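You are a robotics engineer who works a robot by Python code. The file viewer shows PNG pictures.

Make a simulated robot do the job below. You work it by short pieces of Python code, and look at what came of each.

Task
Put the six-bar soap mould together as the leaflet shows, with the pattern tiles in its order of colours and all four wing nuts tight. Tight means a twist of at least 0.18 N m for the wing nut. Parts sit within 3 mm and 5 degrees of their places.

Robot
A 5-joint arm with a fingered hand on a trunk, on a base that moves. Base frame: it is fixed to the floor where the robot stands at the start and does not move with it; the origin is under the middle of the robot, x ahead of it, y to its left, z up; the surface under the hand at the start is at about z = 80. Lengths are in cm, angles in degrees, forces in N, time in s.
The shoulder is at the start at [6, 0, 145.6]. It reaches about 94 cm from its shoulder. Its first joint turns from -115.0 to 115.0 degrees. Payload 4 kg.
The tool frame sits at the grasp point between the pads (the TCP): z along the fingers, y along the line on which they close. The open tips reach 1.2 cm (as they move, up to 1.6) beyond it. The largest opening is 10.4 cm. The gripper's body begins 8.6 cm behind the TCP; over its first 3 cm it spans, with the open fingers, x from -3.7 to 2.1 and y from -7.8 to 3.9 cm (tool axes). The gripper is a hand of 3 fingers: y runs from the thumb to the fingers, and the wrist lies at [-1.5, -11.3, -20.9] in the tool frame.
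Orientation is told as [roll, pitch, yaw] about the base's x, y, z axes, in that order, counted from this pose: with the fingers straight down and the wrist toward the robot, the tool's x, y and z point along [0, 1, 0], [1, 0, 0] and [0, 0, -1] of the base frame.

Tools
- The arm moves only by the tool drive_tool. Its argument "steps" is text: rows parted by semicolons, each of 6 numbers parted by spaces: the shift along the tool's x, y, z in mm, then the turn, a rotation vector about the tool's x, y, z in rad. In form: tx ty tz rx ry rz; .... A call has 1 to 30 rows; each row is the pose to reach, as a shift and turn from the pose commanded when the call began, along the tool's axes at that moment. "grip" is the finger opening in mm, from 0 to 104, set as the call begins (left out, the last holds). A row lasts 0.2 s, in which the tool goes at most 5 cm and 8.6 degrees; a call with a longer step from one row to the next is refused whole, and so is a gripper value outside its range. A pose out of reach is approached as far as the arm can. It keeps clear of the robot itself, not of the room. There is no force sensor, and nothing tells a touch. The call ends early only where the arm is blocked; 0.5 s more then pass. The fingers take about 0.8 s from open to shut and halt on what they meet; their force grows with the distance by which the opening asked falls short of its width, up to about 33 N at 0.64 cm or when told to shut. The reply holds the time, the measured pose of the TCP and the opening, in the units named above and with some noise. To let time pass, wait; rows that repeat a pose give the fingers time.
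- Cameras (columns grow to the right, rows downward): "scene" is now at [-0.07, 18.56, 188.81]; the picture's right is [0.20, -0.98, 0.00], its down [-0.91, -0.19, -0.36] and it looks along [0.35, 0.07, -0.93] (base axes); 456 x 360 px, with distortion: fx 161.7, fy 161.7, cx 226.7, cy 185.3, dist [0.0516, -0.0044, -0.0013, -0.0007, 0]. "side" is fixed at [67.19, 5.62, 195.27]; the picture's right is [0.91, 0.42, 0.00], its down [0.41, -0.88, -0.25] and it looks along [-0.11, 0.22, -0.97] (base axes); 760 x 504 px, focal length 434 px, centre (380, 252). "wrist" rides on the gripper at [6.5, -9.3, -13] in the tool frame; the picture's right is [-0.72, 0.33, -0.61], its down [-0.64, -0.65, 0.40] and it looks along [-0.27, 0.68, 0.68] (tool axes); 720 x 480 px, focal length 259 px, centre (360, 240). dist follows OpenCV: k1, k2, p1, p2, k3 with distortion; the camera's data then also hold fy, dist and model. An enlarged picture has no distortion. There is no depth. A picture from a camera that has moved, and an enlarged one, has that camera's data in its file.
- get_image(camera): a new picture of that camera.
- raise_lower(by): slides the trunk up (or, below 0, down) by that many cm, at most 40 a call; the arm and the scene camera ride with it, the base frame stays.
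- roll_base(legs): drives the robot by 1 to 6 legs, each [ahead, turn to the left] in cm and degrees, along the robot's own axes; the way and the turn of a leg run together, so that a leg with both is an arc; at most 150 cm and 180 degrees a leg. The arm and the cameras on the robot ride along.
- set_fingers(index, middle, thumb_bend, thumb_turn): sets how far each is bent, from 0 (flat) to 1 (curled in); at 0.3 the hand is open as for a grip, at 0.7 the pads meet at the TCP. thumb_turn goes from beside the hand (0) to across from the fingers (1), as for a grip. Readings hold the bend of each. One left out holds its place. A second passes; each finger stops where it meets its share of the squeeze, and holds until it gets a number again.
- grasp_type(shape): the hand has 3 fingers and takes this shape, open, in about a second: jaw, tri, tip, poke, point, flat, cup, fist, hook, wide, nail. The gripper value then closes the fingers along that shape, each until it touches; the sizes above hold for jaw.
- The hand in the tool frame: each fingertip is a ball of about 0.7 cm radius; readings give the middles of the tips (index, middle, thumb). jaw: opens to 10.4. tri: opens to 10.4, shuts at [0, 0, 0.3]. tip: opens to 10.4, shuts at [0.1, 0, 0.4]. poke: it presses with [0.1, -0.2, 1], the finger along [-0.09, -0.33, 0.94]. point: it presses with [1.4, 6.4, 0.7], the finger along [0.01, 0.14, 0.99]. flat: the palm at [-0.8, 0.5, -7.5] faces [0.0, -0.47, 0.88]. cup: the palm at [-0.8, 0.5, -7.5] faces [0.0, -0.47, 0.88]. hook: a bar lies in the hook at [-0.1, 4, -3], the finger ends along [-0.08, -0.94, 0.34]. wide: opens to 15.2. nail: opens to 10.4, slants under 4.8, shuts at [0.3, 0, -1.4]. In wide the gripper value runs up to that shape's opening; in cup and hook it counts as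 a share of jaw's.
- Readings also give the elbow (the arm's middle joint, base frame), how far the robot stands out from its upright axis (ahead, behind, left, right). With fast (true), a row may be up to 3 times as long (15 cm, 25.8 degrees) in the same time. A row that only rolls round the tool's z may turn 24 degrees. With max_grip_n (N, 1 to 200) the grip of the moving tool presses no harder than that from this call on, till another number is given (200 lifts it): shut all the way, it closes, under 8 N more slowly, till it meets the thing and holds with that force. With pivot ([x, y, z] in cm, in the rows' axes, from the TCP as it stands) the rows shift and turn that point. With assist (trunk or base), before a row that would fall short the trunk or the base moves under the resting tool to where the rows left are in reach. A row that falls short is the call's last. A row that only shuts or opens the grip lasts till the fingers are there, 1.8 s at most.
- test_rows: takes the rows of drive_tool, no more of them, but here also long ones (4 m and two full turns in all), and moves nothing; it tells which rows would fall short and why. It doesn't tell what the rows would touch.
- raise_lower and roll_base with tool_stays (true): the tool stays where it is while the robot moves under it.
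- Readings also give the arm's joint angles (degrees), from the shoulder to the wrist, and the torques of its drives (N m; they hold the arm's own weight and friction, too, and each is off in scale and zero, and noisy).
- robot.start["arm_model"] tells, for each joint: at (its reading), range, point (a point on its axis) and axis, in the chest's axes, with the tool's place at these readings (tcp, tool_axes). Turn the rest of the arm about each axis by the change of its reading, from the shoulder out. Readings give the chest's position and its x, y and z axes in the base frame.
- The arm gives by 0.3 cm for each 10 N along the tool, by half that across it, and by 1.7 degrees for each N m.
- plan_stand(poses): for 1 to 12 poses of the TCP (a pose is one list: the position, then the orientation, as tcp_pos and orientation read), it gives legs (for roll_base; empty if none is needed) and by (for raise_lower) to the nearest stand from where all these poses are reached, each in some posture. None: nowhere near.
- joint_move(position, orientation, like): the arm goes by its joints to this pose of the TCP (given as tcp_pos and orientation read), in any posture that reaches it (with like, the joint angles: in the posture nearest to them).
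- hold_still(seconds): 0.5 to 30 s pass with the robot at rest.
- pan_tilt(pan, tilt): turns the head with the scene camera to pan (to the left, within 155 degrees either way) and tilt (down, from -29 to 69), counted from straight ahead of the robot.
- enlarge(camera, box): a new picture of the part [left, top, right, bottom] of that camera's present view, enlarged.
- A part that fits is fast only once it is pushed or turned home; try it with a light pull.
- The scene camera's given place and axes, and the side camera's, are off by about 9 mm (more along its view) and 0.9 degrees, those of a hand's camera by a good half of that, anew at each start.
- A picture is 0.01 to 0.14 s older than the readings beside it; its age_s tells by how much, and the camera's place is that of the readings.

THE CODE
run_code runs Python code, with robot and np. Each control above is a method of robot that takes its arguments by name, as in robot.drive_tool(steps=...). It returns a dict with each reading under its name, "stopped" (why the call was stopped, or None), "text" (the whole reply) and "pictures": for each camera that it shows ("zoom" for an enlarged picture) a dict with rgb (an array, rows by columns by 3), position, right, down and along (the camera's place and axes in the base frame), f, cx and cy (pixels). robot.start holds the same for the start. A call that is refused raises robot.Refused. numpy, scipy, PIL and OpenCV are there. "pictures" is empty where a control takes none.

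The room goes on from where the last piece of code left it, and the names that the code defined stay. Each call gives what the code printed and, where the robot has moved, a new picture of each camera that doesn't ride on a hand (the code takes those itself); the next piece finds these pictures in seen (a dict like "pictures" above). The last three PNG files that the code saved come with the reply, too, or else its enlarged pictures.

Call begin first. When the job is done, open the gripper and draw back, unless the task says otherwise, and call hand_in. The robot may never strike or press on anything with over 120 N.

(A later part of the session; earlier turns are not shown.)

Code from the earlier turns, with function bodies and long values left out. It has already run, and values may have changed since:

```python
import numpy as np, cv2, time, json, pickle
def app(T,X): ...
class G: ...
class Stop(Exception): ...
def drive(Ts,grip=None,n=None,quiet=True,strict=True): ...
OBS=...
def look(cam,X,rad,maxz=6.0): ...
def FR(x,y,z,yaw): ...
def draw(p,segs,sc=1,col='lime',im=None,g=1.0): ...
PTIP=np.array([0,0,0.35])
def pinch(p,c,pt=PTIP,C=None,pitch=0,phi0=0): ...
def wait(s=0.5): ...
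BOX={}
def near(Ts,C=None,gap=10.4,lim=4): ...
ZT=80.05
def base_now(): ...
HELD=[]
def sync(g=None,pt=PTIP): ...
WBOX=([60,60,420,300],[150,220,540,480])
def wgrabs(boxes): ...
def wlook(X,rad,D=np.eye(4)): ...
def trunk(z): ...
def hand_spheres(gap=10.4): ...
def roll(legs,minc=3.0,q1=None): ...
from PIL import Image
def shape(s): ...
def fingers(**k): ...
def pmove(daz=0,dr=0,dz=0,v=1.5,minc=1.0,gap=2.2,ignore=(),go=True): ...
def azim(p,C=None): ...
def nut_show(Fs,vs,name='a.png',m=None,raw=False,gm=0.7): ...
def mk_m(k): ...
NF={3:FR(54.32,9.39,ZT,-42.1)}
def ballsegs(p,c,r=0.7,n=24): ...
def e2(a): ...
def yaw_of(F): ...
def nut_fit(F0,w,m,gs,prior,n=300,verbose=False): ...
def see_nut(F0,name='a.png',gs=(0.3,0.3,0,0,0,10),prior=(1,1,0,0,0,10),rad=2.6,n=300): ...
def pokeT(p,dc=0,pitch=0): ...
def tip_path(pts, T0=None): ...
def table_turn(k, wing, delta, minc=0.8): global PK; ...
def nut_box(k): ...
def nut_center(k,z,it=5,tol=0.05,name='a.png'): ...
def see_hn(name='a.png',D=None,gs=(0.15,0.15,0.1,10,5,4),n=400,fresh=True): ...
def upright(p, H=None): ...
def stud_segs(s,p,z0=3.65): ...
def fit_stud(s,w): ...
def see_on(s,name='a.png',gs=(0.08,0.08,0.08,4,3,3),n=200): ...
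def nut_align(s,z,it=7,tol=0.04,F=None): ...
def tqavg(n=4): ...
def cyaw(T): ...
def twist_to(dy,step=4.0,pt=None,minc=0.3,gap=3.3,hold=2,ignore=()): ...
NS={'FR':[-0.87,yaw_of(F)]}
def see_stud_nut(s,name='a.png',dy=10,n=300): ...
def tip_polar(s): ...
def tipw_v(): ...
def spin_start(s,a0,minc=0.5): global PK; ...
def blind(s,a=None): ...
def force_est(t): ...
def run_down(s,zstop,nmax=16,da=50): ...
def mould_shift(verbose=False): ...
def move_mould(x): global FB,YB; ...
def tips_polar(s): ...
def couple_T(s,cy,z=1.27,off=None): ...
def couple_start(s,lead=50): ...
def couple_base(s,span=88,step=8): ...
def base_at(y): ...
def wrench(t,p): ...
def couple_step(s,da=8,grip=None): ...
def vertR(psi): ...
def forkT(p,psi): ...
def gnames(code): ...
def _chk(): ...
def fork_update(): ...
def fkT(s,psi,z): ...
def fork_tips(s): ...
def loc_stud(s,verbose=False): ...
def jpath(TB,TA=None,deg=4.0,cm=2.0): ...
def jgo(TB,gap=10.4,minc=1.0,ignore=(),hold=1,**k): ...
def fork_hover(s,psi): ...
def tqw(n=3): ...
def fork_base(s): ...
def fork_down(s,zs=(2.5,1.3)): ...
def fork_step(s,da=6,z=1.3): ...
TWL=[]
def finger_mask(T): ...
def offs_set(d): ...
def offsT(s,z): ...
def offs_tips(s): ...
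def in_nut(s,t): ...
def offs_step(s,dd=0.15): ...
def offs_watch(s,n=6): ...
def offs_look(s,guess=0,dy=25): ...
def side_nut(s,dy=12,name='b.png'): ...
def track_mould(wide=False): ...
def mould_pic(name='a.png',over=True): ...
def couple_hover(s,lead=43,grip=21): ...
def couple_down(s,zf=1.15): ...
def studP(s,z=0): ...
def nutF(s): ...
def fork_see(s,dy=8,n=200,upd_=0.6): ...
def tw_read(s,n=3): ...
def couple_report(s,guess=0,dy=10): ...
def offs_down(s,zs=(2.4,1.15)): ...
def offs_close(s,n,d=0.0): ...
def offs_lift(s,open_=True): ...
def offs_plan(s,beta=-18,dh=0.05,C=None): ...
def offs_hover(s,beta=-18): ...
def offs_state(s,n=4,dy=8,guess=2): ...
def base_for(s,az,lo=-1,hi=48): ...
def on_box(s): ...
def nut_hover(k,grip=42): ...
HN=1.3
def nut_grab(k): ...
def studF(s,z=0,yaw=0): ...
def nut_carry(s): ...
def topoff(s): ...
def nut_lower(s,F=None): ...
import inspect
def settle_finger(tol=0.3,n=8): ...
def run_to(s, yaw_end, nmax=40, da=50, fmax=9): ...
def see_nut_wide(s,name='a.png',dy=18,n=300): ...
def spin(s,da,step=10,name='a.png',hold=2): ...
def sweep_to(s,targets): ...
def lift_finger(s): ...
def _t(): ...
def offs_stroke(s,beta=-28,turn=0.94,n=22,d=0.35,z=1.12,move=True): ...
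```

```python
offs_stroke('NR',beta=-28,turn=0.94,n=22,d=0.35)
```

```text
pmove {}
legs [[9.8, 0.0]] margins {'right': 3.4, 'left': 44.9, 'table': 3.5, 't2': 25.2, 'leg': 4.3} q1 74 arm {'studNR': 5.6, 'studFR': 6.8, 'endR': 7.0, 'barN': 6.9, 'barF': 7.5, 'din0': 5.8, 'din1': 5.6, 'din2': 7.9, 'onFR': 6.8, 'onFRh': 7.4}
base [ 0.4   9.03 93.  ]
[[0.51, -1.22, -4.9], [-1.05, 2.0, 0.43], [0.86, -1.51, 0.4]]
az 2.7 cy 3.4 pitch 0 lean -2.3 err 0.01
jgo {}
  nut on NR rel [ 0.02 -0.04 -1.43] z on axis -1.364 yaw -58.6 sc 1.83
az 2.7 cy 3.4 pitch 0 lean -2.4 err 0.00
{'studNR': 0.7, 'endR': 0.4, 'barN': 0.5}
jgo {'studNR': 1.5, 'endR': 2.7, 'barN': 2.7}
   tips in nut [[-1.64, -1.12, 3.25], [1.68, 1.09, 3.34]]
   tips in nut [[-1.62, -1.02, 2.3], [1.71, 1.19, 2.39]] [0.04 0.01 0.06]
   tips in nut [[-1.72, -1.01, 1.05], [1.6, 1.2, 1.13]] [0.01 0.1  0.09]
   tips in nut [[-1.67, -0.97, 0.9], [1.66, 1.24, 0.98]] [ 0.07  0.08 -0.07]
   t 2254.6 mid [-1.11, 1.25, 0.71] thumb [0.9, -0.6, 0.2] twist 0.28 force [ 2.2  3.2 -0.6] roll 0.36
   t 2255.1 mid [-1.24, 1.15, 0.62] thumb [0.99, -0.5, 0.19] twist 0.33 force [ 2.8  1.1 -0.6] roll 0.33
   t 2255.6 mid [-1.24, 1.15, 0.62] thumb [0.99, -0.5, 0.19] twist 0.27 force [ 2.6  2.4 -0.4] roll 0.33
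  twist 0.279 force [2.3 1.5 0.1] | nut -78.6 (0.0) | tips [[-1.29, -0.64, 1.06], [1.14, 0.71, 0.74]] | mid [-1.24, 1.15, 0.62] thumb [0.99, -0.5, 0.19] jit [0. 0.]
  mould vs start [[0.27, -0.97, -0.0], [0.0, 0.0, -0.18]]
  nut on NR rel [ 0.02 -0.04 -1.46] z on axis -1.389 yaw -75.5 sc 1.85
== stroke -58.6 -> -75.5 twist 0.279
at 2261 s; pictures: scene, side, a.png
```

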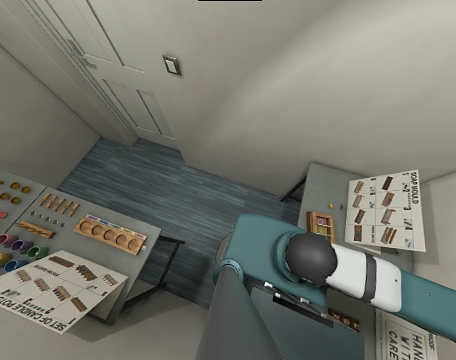

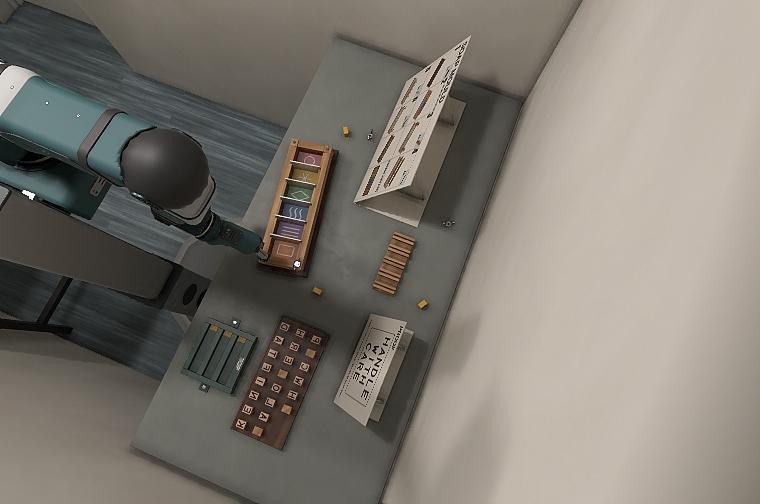

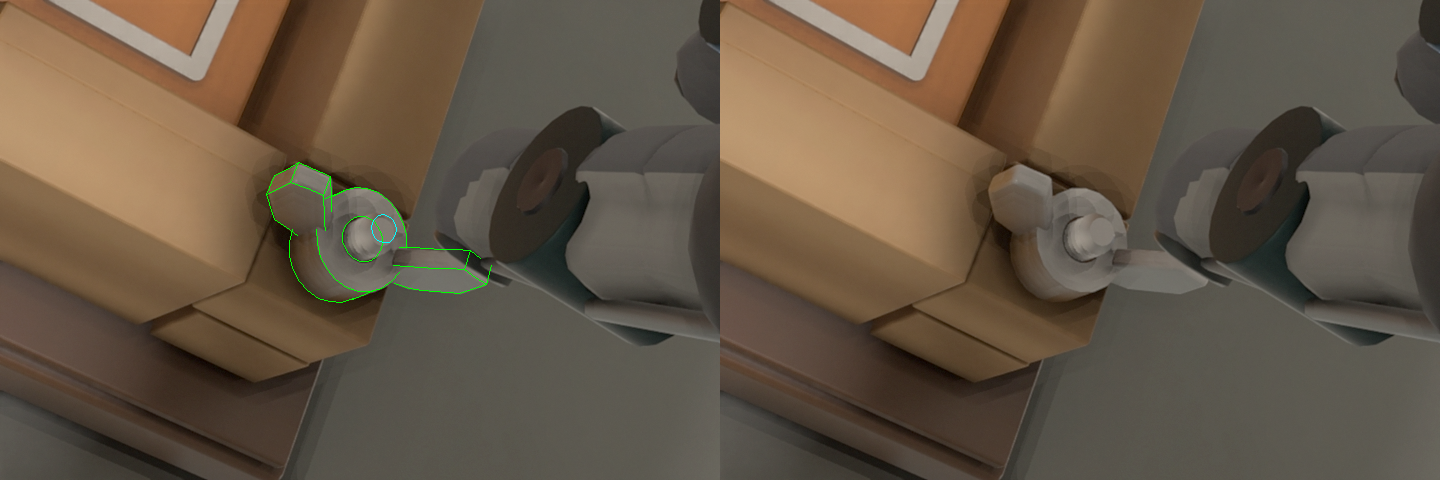

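```python
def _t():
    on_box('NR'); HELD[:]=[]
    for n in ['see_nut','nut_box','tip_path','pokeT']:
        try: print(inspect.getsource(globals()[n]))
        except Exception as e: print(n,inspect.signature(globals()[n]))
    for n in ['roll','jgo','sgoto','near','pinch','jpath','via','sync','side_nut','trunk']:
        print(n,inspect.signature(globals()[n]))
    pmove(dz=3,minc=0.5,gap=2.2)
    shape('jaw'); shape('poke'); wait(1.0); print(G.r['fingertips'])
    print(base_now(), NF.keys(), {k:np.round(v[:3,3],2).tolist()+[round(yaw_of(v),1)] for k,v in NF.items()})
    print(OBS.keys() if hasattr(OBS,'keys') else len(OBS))
_t()
```

```text
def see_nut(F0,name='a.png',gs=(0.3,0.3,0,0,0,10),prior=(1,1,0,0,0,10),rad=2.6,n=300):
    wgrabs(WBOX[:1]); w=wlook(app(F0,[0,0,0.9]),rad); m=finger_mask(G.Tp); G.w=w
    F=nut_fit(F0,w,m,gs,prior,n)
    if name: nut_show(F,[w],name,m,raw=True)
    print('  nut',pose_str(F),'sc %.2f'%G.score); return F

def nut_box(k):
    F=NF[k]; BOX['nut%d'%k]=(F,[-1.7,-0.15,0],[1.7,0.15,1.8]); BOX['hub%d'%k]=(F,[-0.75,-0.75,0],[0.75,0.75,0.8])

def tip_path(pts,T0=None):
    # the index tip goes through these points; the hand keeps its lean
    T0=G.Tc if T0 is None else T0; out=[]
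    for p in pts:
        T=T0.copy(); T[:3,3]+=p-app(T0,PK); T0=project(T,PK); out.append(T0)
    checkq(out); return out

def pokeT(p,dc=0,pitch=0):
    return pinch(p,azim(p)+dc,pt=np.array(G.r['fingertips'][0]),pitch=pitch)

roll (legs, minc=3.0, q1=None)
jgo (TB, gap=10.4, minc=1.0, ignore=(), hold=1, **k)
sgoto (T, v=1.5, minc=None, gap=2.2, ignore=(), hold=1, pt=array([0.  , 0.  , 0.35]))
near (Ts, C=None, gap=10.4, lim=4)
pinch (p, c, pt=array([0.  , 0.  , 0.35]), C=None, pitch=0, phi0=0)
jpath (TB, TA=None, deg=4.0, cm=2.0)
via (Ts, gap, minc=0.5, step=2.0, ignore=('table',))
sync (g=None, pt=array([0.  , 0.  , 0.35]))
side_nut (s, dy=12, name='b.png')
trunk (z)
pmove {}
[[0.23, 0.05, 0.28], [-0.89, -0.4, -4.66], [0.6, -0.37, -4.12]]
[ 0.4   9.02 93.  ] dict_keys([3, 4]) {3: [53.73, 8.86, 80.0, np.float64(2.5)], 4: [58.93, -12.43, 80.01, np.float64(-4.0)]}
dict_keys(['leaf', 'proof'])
at 2266 s; pictures: scene, side
```

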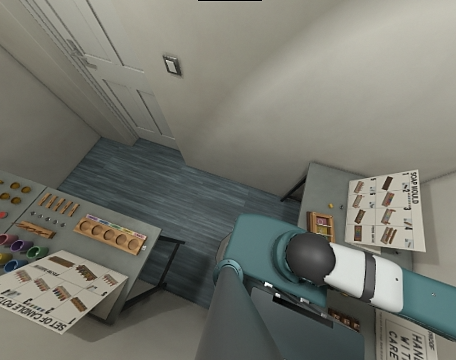

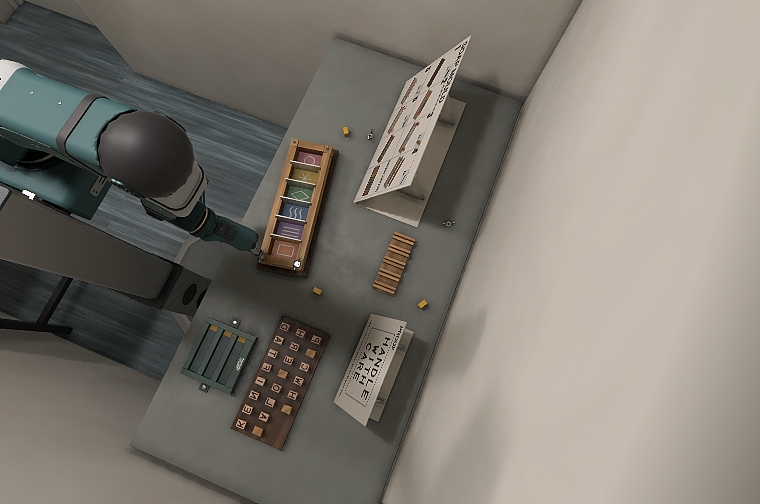

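```python
def _t():
    roll([[38,0]]); trunk(140)
    p=np.array([37.8,62.7,ZT]); print(base_now(), azim(p))
    T=pokeT(p+[-0.5,-2.0,6.0]); print(near([T],gap=0.5,lim=6))
    jgo(T,gap=0.5,minc=1.5,hold=2); sync(pt=np.array(G.r['fingertips'][0]))
    NF[1]=see_nut(FR(37.8,62.7,ZT,100),gs=(0.8,0.8,0,0,0,20),n=1200); nut_box(1)
    w=look('side',[37,60,ZT],12); Image.fromarray(w['rgb']).save('b.png')
_t()
```

```text
legs [[38, 0]] margins {'right': 13.4, 'left': 6.7, 'table': 3.0, 't2': 25.6, 'leg': 7.1} q1 93 arm {'studNL': 7.6, 'studFL': 7.9, 'din0': 7.8, 'din1': 7.8, 'din2': 7.8, 'din3': 7.8}
base [-1.89 48.59 93.5 ]
[-1.89 48.59 93.5 ] 11.46409222754794
{'leaf': 3.6, 'y1': 5.2, 'nut1': 3.5, 'hub1': 4.3, 'table': 5.2}
jgo {'leaf': 3.6, 'nut1': 3.5}
  nut pos [37.8  62.47 80.05] rpy [ 0.   0.  96.1] sc 1.92
at 2271 s; pictures: scene, side, a.png, b.png
```

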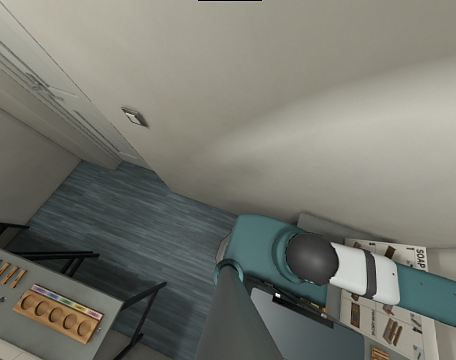

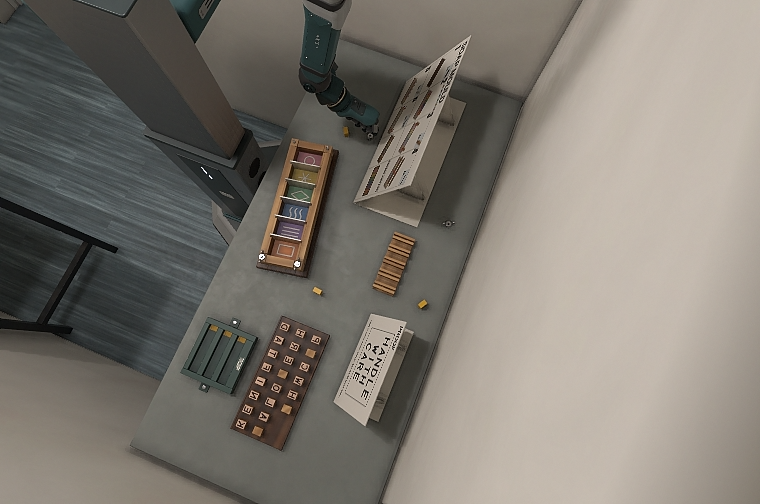

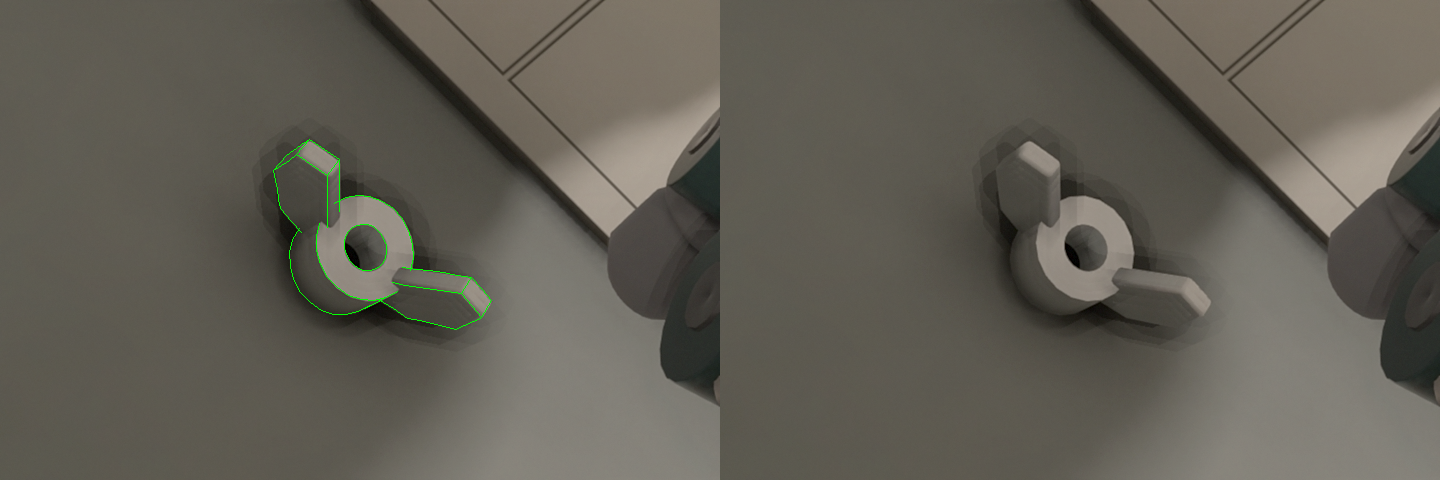

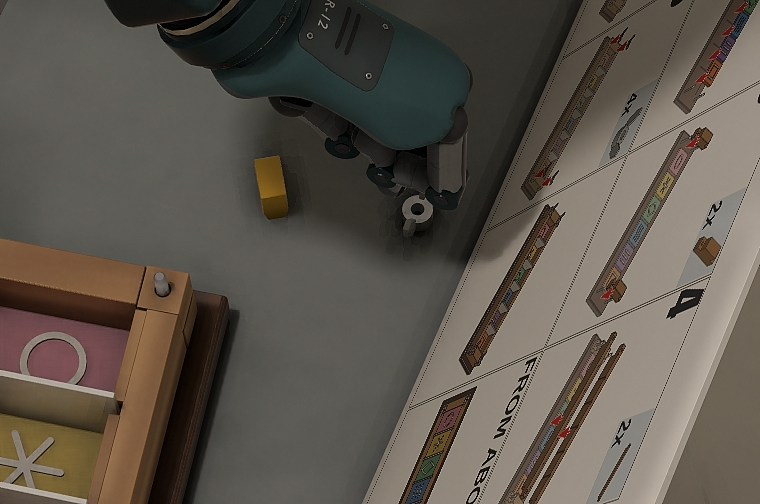

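```python
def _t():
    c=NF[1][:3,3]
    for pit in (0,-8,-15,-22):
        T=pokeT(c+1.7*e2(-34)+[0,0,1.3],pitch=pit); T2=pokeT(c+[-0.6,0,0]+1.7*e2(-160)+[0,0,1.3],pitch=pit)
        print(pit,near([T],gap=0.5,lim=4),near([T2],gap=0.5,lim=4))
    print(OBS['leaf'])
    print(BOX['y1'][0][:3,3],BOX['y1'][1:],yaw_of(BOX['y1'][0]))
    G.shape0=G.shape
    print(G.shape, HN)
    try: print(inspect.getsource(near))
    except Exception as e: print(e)
_t()
```

```text
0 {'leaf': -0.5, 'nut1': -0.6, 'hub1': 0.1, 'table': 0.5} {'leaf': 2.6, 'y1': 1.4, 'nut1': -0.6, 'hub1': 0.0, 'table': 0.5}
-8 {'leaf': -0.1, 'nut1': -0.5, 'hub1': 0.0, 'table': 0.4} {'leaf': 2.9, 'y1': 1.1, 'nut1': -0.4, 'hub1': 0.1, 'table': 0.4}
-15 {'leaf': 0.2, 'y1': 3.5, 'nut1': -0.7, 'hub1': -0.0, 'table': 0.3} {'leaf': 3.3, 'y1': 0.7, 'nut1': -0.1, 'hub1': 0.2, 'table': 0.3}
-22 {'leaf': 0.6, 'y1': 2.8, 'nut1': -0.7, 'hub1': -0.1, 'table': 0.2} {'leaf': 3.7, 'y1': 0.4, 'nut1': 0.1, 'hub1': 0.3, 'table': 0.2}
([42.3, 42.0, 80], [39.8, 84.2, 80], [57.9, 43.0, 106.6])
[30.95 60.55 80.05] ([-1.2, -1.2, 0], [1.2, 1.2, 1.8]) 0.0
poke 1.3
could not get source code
at 2271 s; pictures: none, as the robot has not moved
```

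```python
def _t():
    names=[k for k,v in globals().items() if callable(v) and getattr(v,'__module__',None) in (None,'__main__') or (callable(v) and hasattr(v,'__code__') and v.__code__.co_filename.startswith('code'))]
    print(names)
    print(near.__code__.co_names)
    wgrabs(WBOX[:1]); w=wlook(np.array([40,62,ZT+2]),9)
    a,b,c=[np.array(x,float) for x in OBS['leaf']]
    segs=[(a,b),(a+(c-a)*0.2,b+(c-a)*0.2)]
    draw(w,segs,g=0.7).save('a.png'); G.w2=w
_t()
```

```text
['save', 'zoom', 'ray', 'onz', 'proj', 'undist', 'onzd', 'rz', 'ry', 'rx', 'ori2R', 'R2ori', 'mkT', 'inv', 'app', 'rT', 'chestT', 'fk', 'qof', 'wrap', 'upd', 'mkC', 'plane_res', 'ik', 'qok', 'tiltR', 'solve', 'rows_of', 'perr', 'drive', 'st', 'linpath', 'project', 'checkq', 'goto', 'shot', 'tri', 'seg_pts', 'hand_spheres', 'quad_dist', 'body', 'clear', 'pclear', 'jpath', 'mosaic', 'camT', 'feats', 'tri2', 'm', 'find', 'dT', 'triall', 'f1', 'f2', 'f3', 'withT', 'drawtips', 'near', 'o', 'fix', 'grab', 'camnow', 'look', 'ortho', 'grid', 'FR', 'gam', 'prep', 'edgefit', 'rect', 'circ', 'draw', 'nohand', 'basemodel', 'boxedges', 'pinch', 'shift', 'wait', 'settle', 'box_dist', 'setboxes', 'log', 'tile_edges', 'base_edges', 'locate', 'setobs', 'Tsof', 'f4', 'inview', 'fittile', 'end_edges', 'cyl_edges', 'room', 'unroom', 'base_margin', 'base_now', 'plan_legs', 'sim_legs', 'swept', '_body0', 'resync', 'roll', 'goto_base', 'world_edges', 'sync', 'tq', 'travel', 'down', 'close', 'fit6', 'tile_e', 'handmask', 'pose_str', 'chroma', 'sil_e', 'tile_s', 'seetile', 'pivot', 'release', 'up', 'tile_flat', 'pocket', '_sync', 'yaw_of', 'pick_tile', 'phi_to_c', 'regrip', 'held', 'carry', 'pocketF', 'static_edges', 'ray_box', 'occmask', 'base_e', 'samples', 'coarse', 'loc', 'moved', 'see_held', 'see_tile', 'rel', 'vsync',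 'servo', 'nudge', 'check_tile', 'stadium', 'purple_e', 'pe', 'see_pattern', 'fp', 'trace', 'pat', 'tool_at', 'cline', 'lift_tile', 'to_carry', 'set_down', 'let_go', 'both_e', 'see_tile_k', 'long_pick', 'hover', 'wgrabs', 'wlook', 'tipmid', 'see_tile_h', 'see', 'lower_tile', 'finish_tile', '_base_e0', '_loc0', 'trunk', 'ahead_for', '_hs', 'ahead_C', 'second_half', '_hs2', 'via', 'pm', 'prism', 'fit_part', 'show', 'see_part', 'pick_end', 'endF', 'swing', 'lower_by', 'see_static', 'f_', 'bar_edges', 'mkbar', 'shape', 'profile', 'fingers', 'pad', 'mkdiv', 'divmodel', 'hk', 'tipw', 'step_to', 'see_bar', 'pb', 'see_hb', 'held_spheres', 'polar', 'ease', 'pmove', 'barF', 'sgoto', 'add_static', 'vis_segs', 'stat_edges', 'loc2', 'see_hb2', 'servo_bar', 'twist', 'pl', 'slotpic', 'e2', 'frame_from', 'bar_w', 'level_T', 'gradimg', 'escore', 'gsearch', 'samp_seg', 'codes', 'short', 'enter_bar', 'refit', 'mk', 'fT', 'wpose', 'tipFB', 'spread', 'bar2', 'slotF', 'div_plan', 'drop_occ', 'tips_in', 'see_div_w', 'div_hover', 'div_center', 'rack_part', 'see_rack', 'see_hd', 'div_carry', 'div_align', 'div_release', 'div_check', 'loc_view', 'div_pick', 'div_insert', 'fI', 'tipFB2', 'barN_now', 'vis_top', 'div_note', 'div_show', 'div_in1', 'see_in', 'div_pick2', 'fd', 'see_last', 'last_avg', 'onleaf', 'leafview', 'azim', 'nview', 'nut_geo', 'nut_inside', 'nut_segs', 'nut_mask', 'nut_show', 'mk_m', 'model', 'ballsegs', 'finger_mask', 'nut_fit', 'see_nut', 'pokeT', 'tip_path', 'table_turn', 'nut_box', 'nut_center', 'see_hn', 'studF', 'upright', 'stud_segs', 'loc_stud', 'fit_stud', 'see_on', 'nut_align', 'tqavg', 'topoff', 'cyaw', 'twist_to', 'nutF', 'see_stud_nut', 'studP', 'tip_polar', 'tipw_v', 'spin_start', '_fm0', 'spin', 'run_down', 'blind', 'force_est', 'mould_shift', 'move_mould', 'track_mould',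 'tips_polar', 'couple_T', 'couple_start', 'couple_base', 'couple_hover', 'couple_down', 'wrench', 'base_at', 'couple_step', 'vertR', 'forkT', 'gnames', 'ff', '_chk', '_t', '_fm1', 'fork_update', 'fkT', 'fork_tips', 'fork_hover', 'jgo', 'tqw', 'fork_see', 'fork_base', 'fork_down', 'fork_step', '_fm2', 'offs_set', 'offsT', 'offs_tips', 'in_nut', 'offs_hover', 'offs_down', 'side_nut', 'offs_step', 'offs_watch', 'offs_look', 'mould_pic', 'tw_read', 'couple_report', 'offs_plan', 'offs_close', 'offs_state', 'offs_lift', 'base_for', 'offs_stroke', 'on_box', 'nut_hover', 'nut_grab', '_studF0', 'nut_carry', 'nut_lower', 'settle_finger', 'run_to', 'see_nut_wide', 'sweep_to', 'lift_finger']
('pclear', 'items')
at 2271 s; pictures: a.png
```

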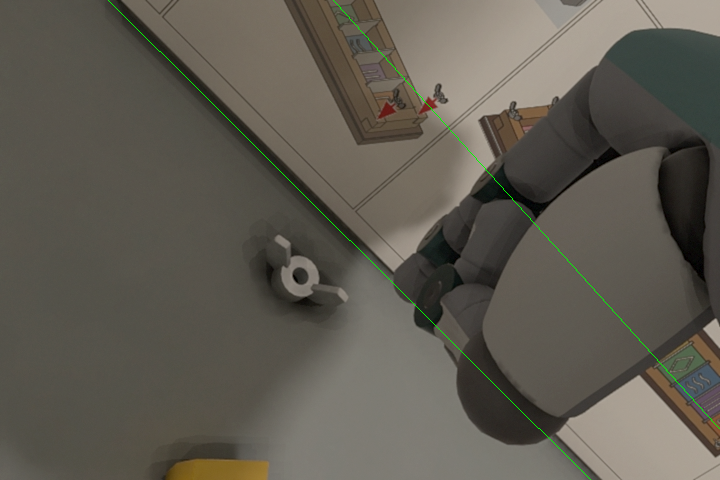

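```python
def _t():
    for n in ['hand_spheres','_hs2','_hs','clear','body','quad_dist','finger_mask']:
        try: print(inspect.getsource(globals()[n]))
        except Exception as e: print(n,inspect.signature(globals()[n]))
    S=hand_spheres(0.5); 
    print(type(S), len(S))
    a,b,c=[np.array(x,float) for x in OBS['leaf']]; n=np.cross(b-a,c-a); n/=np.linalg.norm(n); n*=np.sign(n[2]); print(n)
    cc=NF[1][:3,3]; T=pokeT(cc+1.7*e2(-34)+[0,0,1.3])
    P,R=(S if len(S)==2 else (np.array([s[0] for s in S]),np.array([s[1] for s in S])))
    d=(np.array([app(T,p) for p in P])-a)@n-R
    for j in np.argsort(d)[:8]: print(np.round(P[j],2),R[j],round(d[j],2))
_t()
```

```text
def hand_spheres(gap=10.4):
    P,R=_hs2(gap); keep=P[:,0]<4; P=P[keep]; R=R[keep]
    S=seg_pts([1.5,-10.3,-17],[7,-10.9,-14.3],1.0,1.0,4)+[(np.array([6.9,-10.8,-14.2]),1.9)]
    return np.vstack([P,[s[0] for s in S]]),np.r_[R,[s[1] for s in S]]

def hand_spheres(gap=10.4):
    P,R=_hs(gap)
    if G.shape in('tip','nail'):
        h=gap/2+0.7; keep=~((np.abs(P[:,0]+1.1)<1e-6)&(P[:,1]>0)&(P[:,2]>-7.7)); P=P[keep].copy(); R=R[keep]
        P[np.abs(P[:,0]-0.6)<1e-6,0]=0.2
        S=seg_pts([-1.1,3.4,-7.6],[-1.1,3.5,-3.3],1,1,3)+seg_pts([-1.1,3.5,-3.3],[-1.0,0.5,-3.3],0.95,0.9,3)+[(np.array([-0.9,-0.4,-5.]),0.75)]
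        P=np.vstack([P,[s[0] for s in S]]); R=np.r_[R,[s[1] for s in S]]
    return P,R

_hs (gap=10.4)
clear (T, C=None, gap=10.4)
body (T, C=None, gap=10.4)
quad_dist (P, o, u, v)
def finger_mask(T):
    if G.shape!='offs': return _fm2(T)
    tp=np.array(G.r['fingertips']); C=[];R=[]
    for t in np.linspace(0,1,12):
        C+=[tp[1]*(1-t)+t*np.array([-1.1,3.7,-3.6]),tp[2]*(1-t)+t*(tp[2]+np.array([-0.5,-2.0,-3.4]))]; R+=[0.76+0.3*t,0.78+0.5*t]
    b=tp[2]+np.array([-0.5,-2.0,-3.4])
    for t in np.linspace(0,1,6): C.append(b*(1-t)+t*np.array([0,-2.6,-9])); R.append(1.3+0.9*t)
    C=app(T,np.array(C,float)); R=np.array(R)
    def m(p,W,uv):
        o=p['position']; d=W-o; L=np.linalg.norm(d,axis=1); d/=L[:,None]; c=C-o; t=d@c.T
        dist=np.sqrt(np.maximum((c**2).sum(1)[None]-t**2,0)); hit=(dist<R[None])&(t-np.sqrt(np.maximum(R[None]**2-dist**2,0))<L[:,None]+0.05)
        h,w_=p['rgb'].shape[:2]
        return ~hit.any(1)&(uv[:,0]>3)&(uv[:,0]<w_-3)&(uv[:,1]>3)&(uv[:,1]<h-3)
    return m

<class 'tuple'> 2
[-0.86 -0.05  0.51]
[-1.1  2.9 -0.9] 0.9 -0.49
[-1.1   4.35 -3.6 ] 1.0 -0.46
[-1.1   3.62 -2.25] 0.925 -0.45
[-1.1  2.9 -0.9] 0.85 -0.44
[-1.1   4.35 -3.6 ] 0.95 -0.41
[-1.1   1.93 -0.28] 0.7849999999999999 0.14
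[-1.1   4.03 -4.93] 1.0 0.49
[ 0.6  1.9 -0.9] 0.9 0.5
at 2271 s; pictures: none, as the robot has not moved
```

```python
_hs3=hand_spheres
def hand_spheres(gap=10.4):
    if G.shape!='poke': return _hs3(gap)
    G.shape='tip'
    try: P,R=_hs3(0.0)
    finally: G.shape='poke'
    keep=~((P[:,1]<-0.1)&(P[:,2]>-3.0))   # the thumb is curled away
    return P[keep],R[keep]
def _t():
    c=NF[1][:3,3]
    T=pokeT(c+1.7*e2(-34)+[0,0,1.3],pitch=-12); print(near([T],gap=0.5,lim=4))
    T=pokeT(c+[0,-1.5,0]+[0,0,4.8],pitch=-12); jgo(T,gap=0.5,minc=1.2,hold=2); sync(pt=np.array(G.r['fingertips'][0]))
    NF[1]=see_nut(NF[1],gs=(0.3,0.3,0,0,0,6),n=400); nut_box(1)
    table_turn(1,yaw_of(NF[1])-180,-72,minc=0.7); nut_box(1)
_t()
```

```text
{'leaf': 1.0, 'y1': 3.8, 'nut1': 1.1, 'hub1': 0.6, 'table': 0.6}
jgo {'nut1': 2.4, 'hub1': 3.4}
  nut pos [37.65 62.59 80.05] rpy [ 0.   0.  96.3] sc 1.86
{'leaf': 1.1, 'y1': 1.8, 'nut1': -0.7, 'hub1': -0.1, 'table': 0.7}
  nut pos [37.42 63.66 80.05] rpy [ 0.   0.  16.2] sc 1.10
at 2280 s; pictures: scene, side, a.png
```

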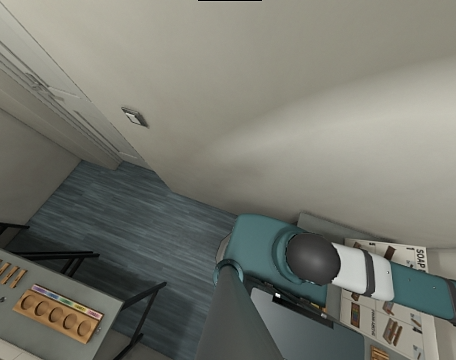

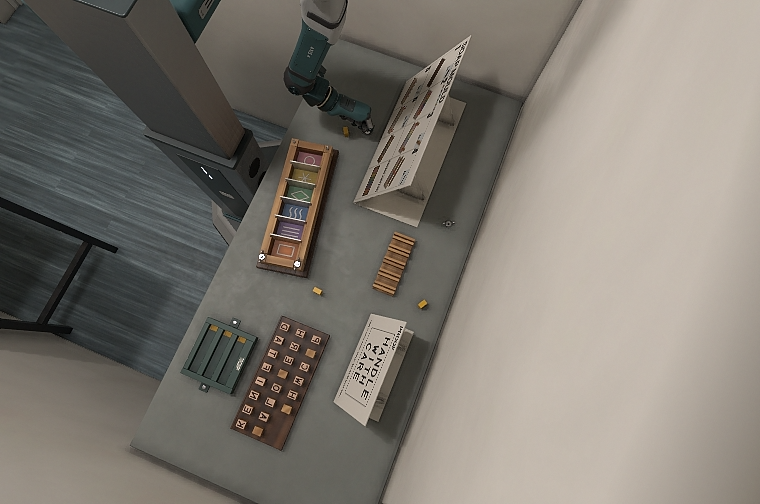

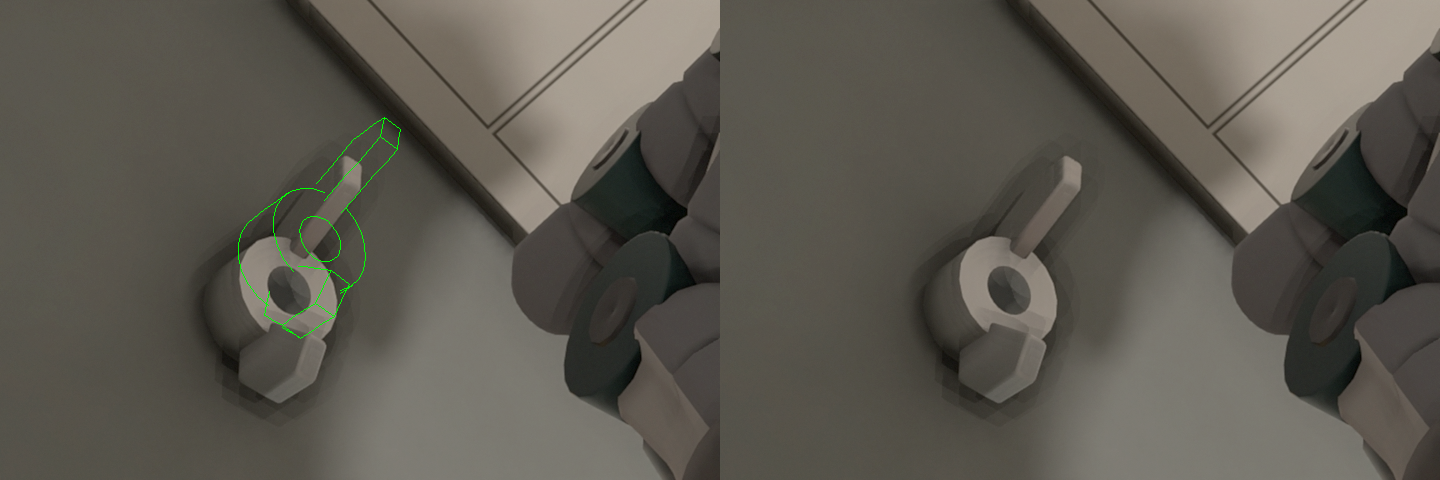

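```python
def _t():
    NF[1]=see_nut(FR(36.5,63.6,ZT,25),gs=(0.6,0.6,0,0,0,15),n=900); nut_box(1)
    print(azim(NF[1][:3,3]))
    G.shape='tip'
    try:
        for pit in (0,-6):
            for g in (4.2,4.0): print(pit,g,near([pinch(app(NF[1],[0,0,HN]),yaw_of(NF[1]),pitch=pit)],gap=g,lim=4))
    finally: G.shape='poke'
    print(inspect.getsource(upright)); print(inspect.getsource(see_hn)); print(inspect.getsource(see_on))
_t()
```

```text
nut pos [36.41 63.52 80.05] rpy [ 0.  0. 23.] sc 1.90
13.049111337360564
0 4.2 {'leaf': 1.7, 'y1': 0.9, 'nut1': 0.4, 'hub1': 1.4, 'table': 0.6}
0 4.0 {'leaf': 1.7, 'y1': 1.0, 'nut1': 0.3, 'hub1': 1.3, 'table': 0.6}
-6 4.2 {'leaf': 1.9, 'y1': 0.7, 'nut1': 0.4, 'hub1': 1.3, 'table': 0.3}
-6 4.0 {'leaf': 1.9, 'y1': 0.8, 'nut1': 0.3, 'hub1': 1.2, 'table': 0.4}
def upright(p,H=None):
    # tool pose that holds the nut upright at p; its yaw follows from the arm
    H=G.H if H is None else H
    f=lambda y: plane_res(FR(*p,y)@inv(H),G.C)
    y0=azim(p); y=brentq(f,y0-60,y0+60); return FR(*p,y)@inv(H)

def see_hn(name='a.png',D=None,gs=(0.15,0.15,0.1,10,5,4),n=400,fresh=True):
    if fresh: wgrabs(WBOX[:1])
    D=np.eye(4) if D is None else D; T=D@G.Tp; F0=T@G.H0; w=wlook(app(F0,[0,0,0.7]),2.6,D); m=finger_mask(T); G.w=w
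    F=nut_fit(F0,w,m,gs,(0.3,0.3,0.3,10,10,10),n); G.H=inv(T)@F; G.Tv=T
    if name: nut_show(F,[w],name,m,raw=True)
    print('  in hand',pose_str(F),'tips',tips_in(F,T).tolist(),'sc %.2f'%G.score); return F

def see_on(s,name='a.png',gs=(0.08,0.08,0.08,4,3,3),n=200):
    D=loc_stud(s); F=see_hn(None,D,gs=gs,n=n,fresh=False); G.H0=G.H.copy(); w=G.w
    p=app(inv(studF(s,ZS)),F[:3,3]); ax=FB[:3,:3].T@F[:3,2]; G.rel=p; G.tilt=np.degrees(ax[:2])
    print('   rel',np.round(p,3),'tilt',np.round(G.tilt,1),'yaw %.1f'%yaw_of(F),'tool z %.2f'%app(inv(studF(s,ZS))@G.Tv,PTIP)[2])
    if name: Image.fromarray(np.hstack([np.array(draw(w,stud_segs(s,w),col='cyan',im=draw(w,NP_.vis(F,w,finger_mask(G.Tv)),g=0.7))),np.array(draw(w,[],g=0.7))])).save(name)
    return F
at 2280 s; pictures: a.png
```

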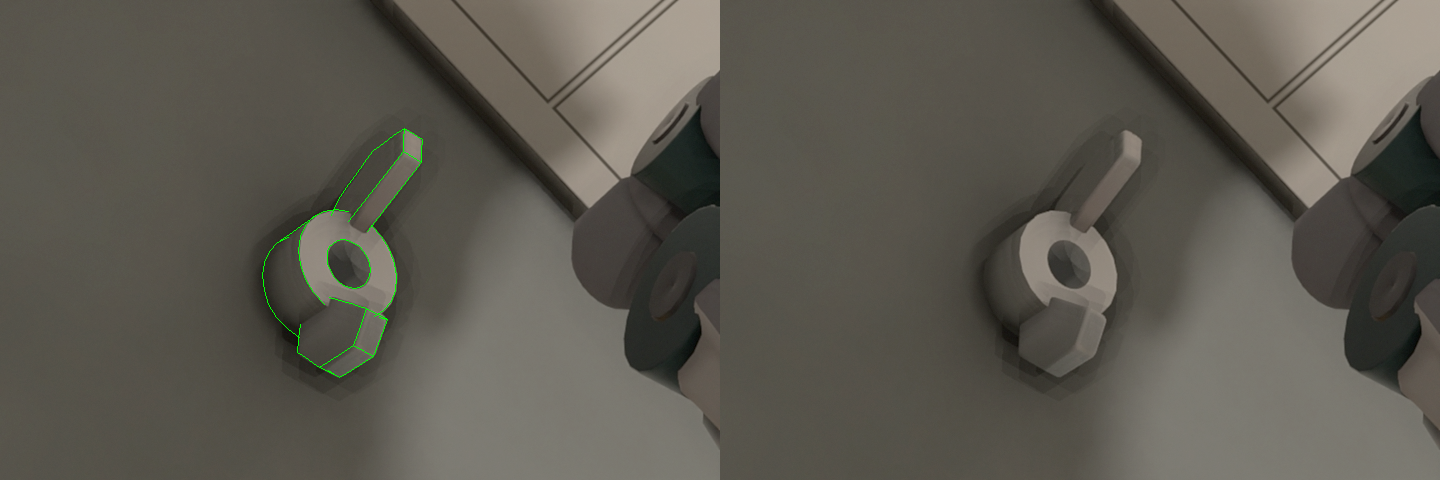

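```python
def _t():
    nut_hover(1)
    w=look('side',[34,62,ZT],7); Image.fromarray(w['rgb']).save('b.png')
_t()
```

```text
pmove {'nut1': 2.8, 'hub1': 3.5}
[[0.09, 2.8, 0.39], [-0.89, -0.38, -4.74], [0.02, -2.77, 0.33]]
jgo {'leaf': 2.8, 'y1': 1.9, 'nut1': 1.4, 'hub1': 2.7, 'table': 2.9}
  nut pos [36.51 63.26 80.05] rpy [ 0.   0.  22.8] sc 1.87
  tips [[2.45, 0.18, 3.53], [-3.12, 0.11, 3.58]] yaw 0.72
  nut pos [36.41 63.4  80.02] rpy [ 0.   0.  22.8] sc 1.83
  tips [[2.96, -0.05, 2.94], [-2.62, -0.06, 2.99]] yaw 0.1
  nut pos [36.36 63.56 80.  ] rpy [ 0.   0.  23.2] sc 1.86
  tips [[2.88, 0.03, 2.99], [-2.69, 0.05, 3.04]] yaw -0.21
{'leaf': 1.7, 'y1': 0.8, 'nut1': 0.3, 'hub1': 1.3, 'table': 0.5}
at 2290 s; pictures: scene, side, a.png, b.png
```

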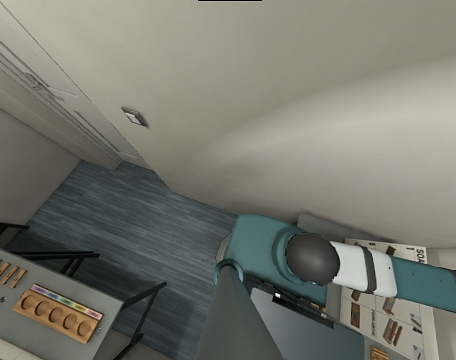

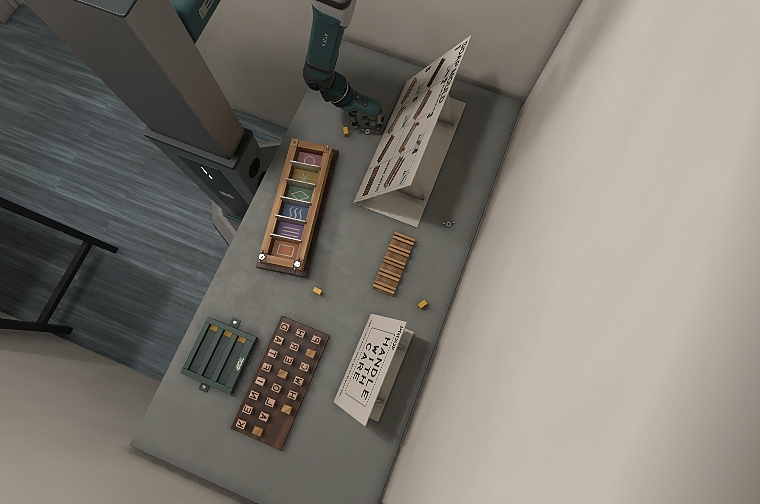

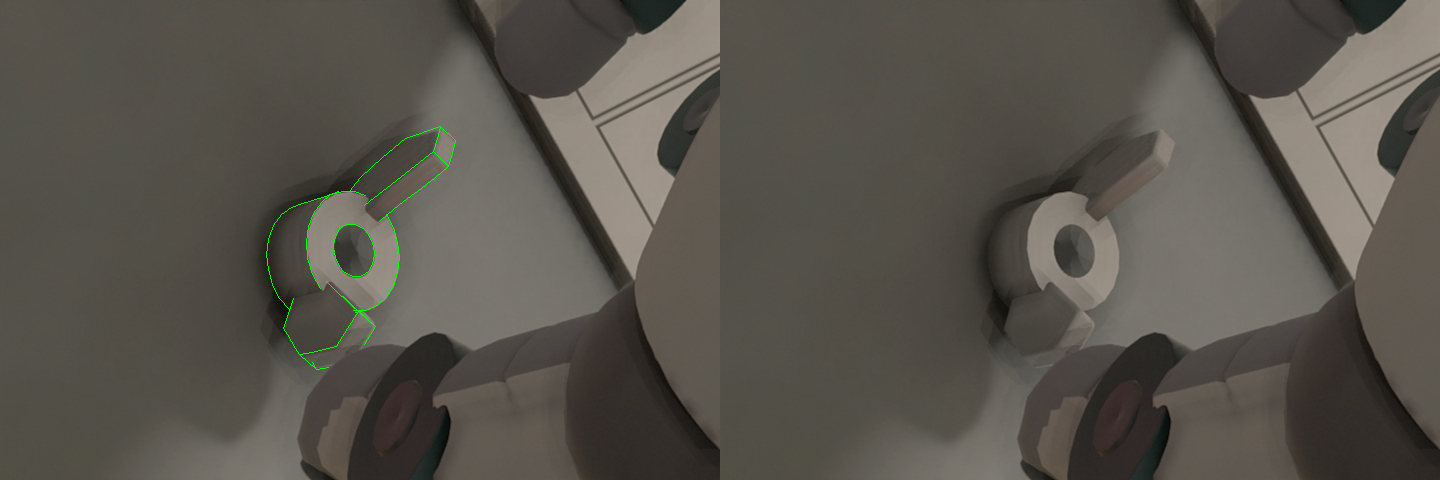

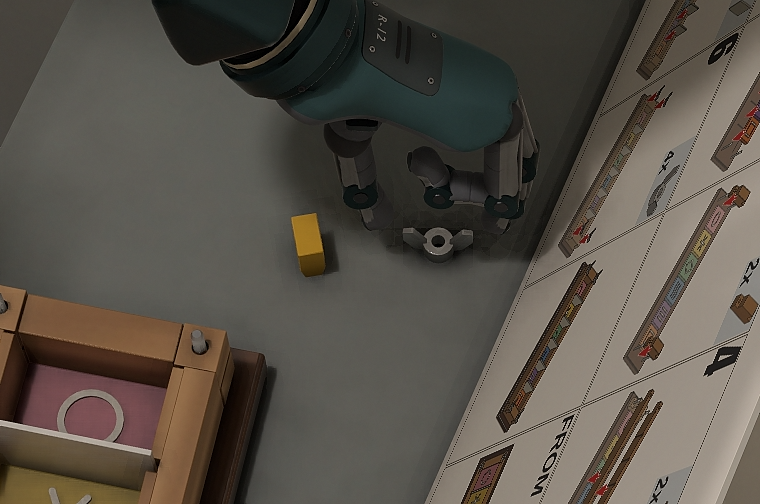

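```python
nut_grab(1)
```

```text
nut pos [36.34 63.57 80.02] rpy [ 0.   0.  23.2] sc 1.84
  tips [[2.9, 0.01, 2.97], [-2.67, 0.04, 3.02]] yaw -0.31
  nut pos [36.44 63.31 80.02] rpy [ 0.   0.  23.1] sc 1.90
  tips [[2.88, 0.0, 1.4], [-2.69, 0.01, 1.47]] yaw -0.1
  nut pos [36.38 63.4  80.  ] rpy [ 0.   0.  22.8] sc 1.90
  tips [[2.91, -0.01, 1.25], [-2.66, -0.02, 1.31]] yaw 0.1
  nut pos [36.48 63.44 80.  ] rpy [ 0.   0.  22.9] sc 1.88
  tips [[2.69, 0.12, 1.38], [-2.88, 0.1, 1.45]] yaw 0.21
  nut pos [36.42 63.39 79.99] rpy [ 0.   0.  22.8] sc 1.91
  tips [[2.7, 0.02, 1.28], [-2.87, 0.01, 1.33]] yaw 0.1
closed pt [36.46 63.24 81.37] err [ 0.   -0.09  0.05] [ 0.3   0.01 -0.27] gap 2.9 tq [ -1.22 -12.43  -0.2   -0.44   0.07] tips [-0.01  2.31  0.37 -0.89 -0.37 -5.43 -0.05 -2.18  0.26]
  in hand pos [36.38 63.33 79.98] rpy [-0.4  0.5 21.6] tips [[2.26, 0.0, 1.34], [-2.23, -0.07, 1.41]] sc 1.89
pmove {'leaf': 2.0, 'y1': 1.3, 'table': 0.6}
  in hand pos [36.48 63.33 81.84] rpy [-0.8  0.4 21.9] tips [[2.23, 0.03, 1.38], [-2.26, -0.03, 1.46]] sc 1.86
at 2297 s; pictures: scene, side, a.png
```

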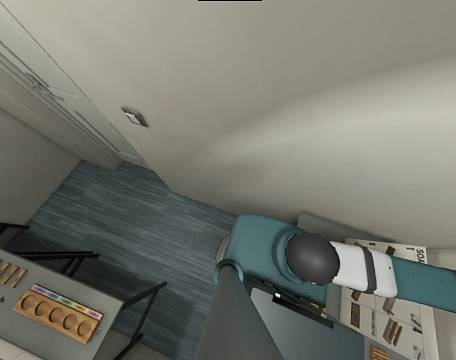

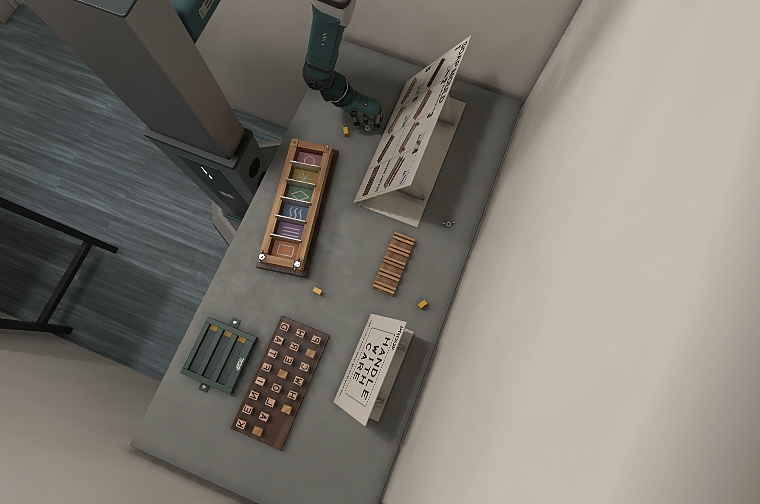

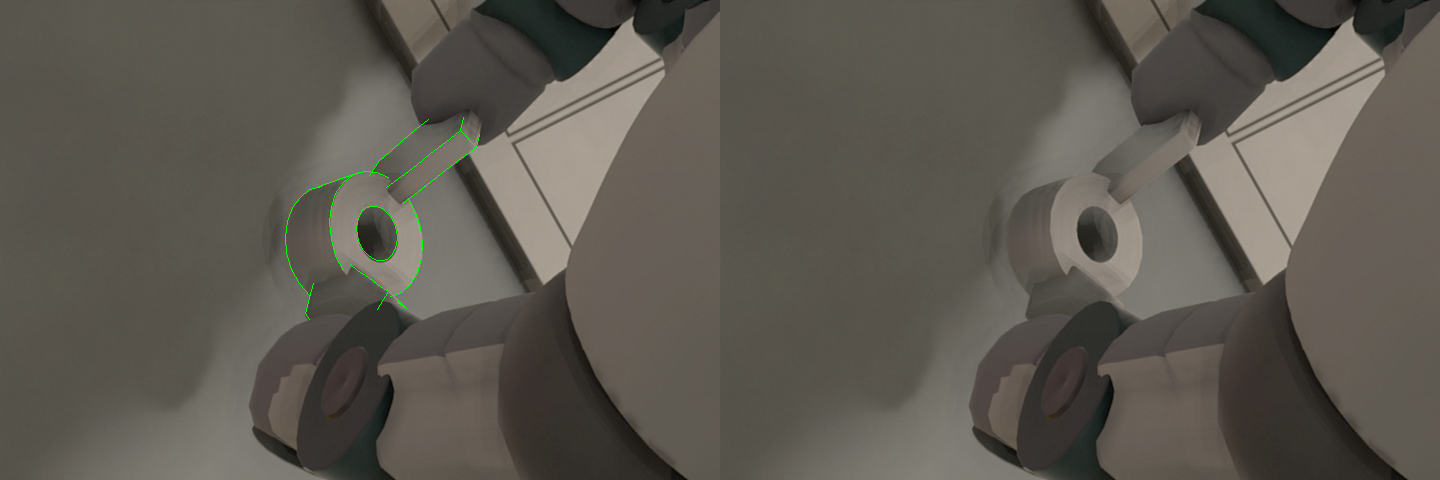

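```python
def _t():
    s='FL'
    pmove(dz=8,dr=-2,v=1.5,minc=1.0,gap=3.3)
    d=base_for(s,4.5); print(d); roll([[d,0]]); trunk(140); print(azim(studP(s)))
    track_mould()
    F=nut_carry(s)
_t()
```

```text
pmove {'leaf': 3.1, 'y1': 2.1, 'table': 1.7}
-5.729038169468757
legs [[-5.7, 0.0]] margins {'right': 47.3, 'left': 5.1, 'table': 3.2, 't2': 34.7, 'leg': 5.8} q1 82 arm {'leaf': 5.7, 'studFL': 4.4, 'endL': 5.5, 'barF': 5.4}
base [-1.52 43.25 93.5 ]
4.714421282964513
  mould vs start [[0.27, -0.97, -0.0], [0.0, 0.0, -0.18]]
jgo {'studFL': 2.3, 'barF': 3.9}
sgoto {'studFL': 0.5, 'endL': 2.2, 'barF': 2.1}
  in hand pos [30.07 51.45 88.3 ] rpy [ 0.2  0.9 12. ] tips [[2.21, 0.02, 1.41], [-2.28, 0.07, 1.35]] sc 1.87
   rel [-0.11  0.14  1.29] tilt [ 0.9 -0.2] yaw 12.0 tool z 2.67
stud offset [ 0.06 -0.08]
  in hand pos [30.09 51.45 88.3 ] rpy [ 0.2  1.1 12. ] tips [[2.22, 0.01, 1.41], [-2.27, 0.07, 1.34]] sc 1.87
   rel [-0.16  0.16  1.29] tilt [ 1.1 -0.2] yaw 12.0 tool z 2.65
stud offset [ 0.07 -0.08]
  in hand pos [30.1  51.45 88.29] rpy [ 0.2  0.9 12.2] tips [[2.21, 0.01, 1.41], [-2.28, 0.08, 1.35]] sc 1.88
   rel [-0.16  0.15  1.28] tilt [ 0.9 -0.3] yaw 12.2 tool z 2.65
at 2305 s; pictures: scene, side, a.png
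```

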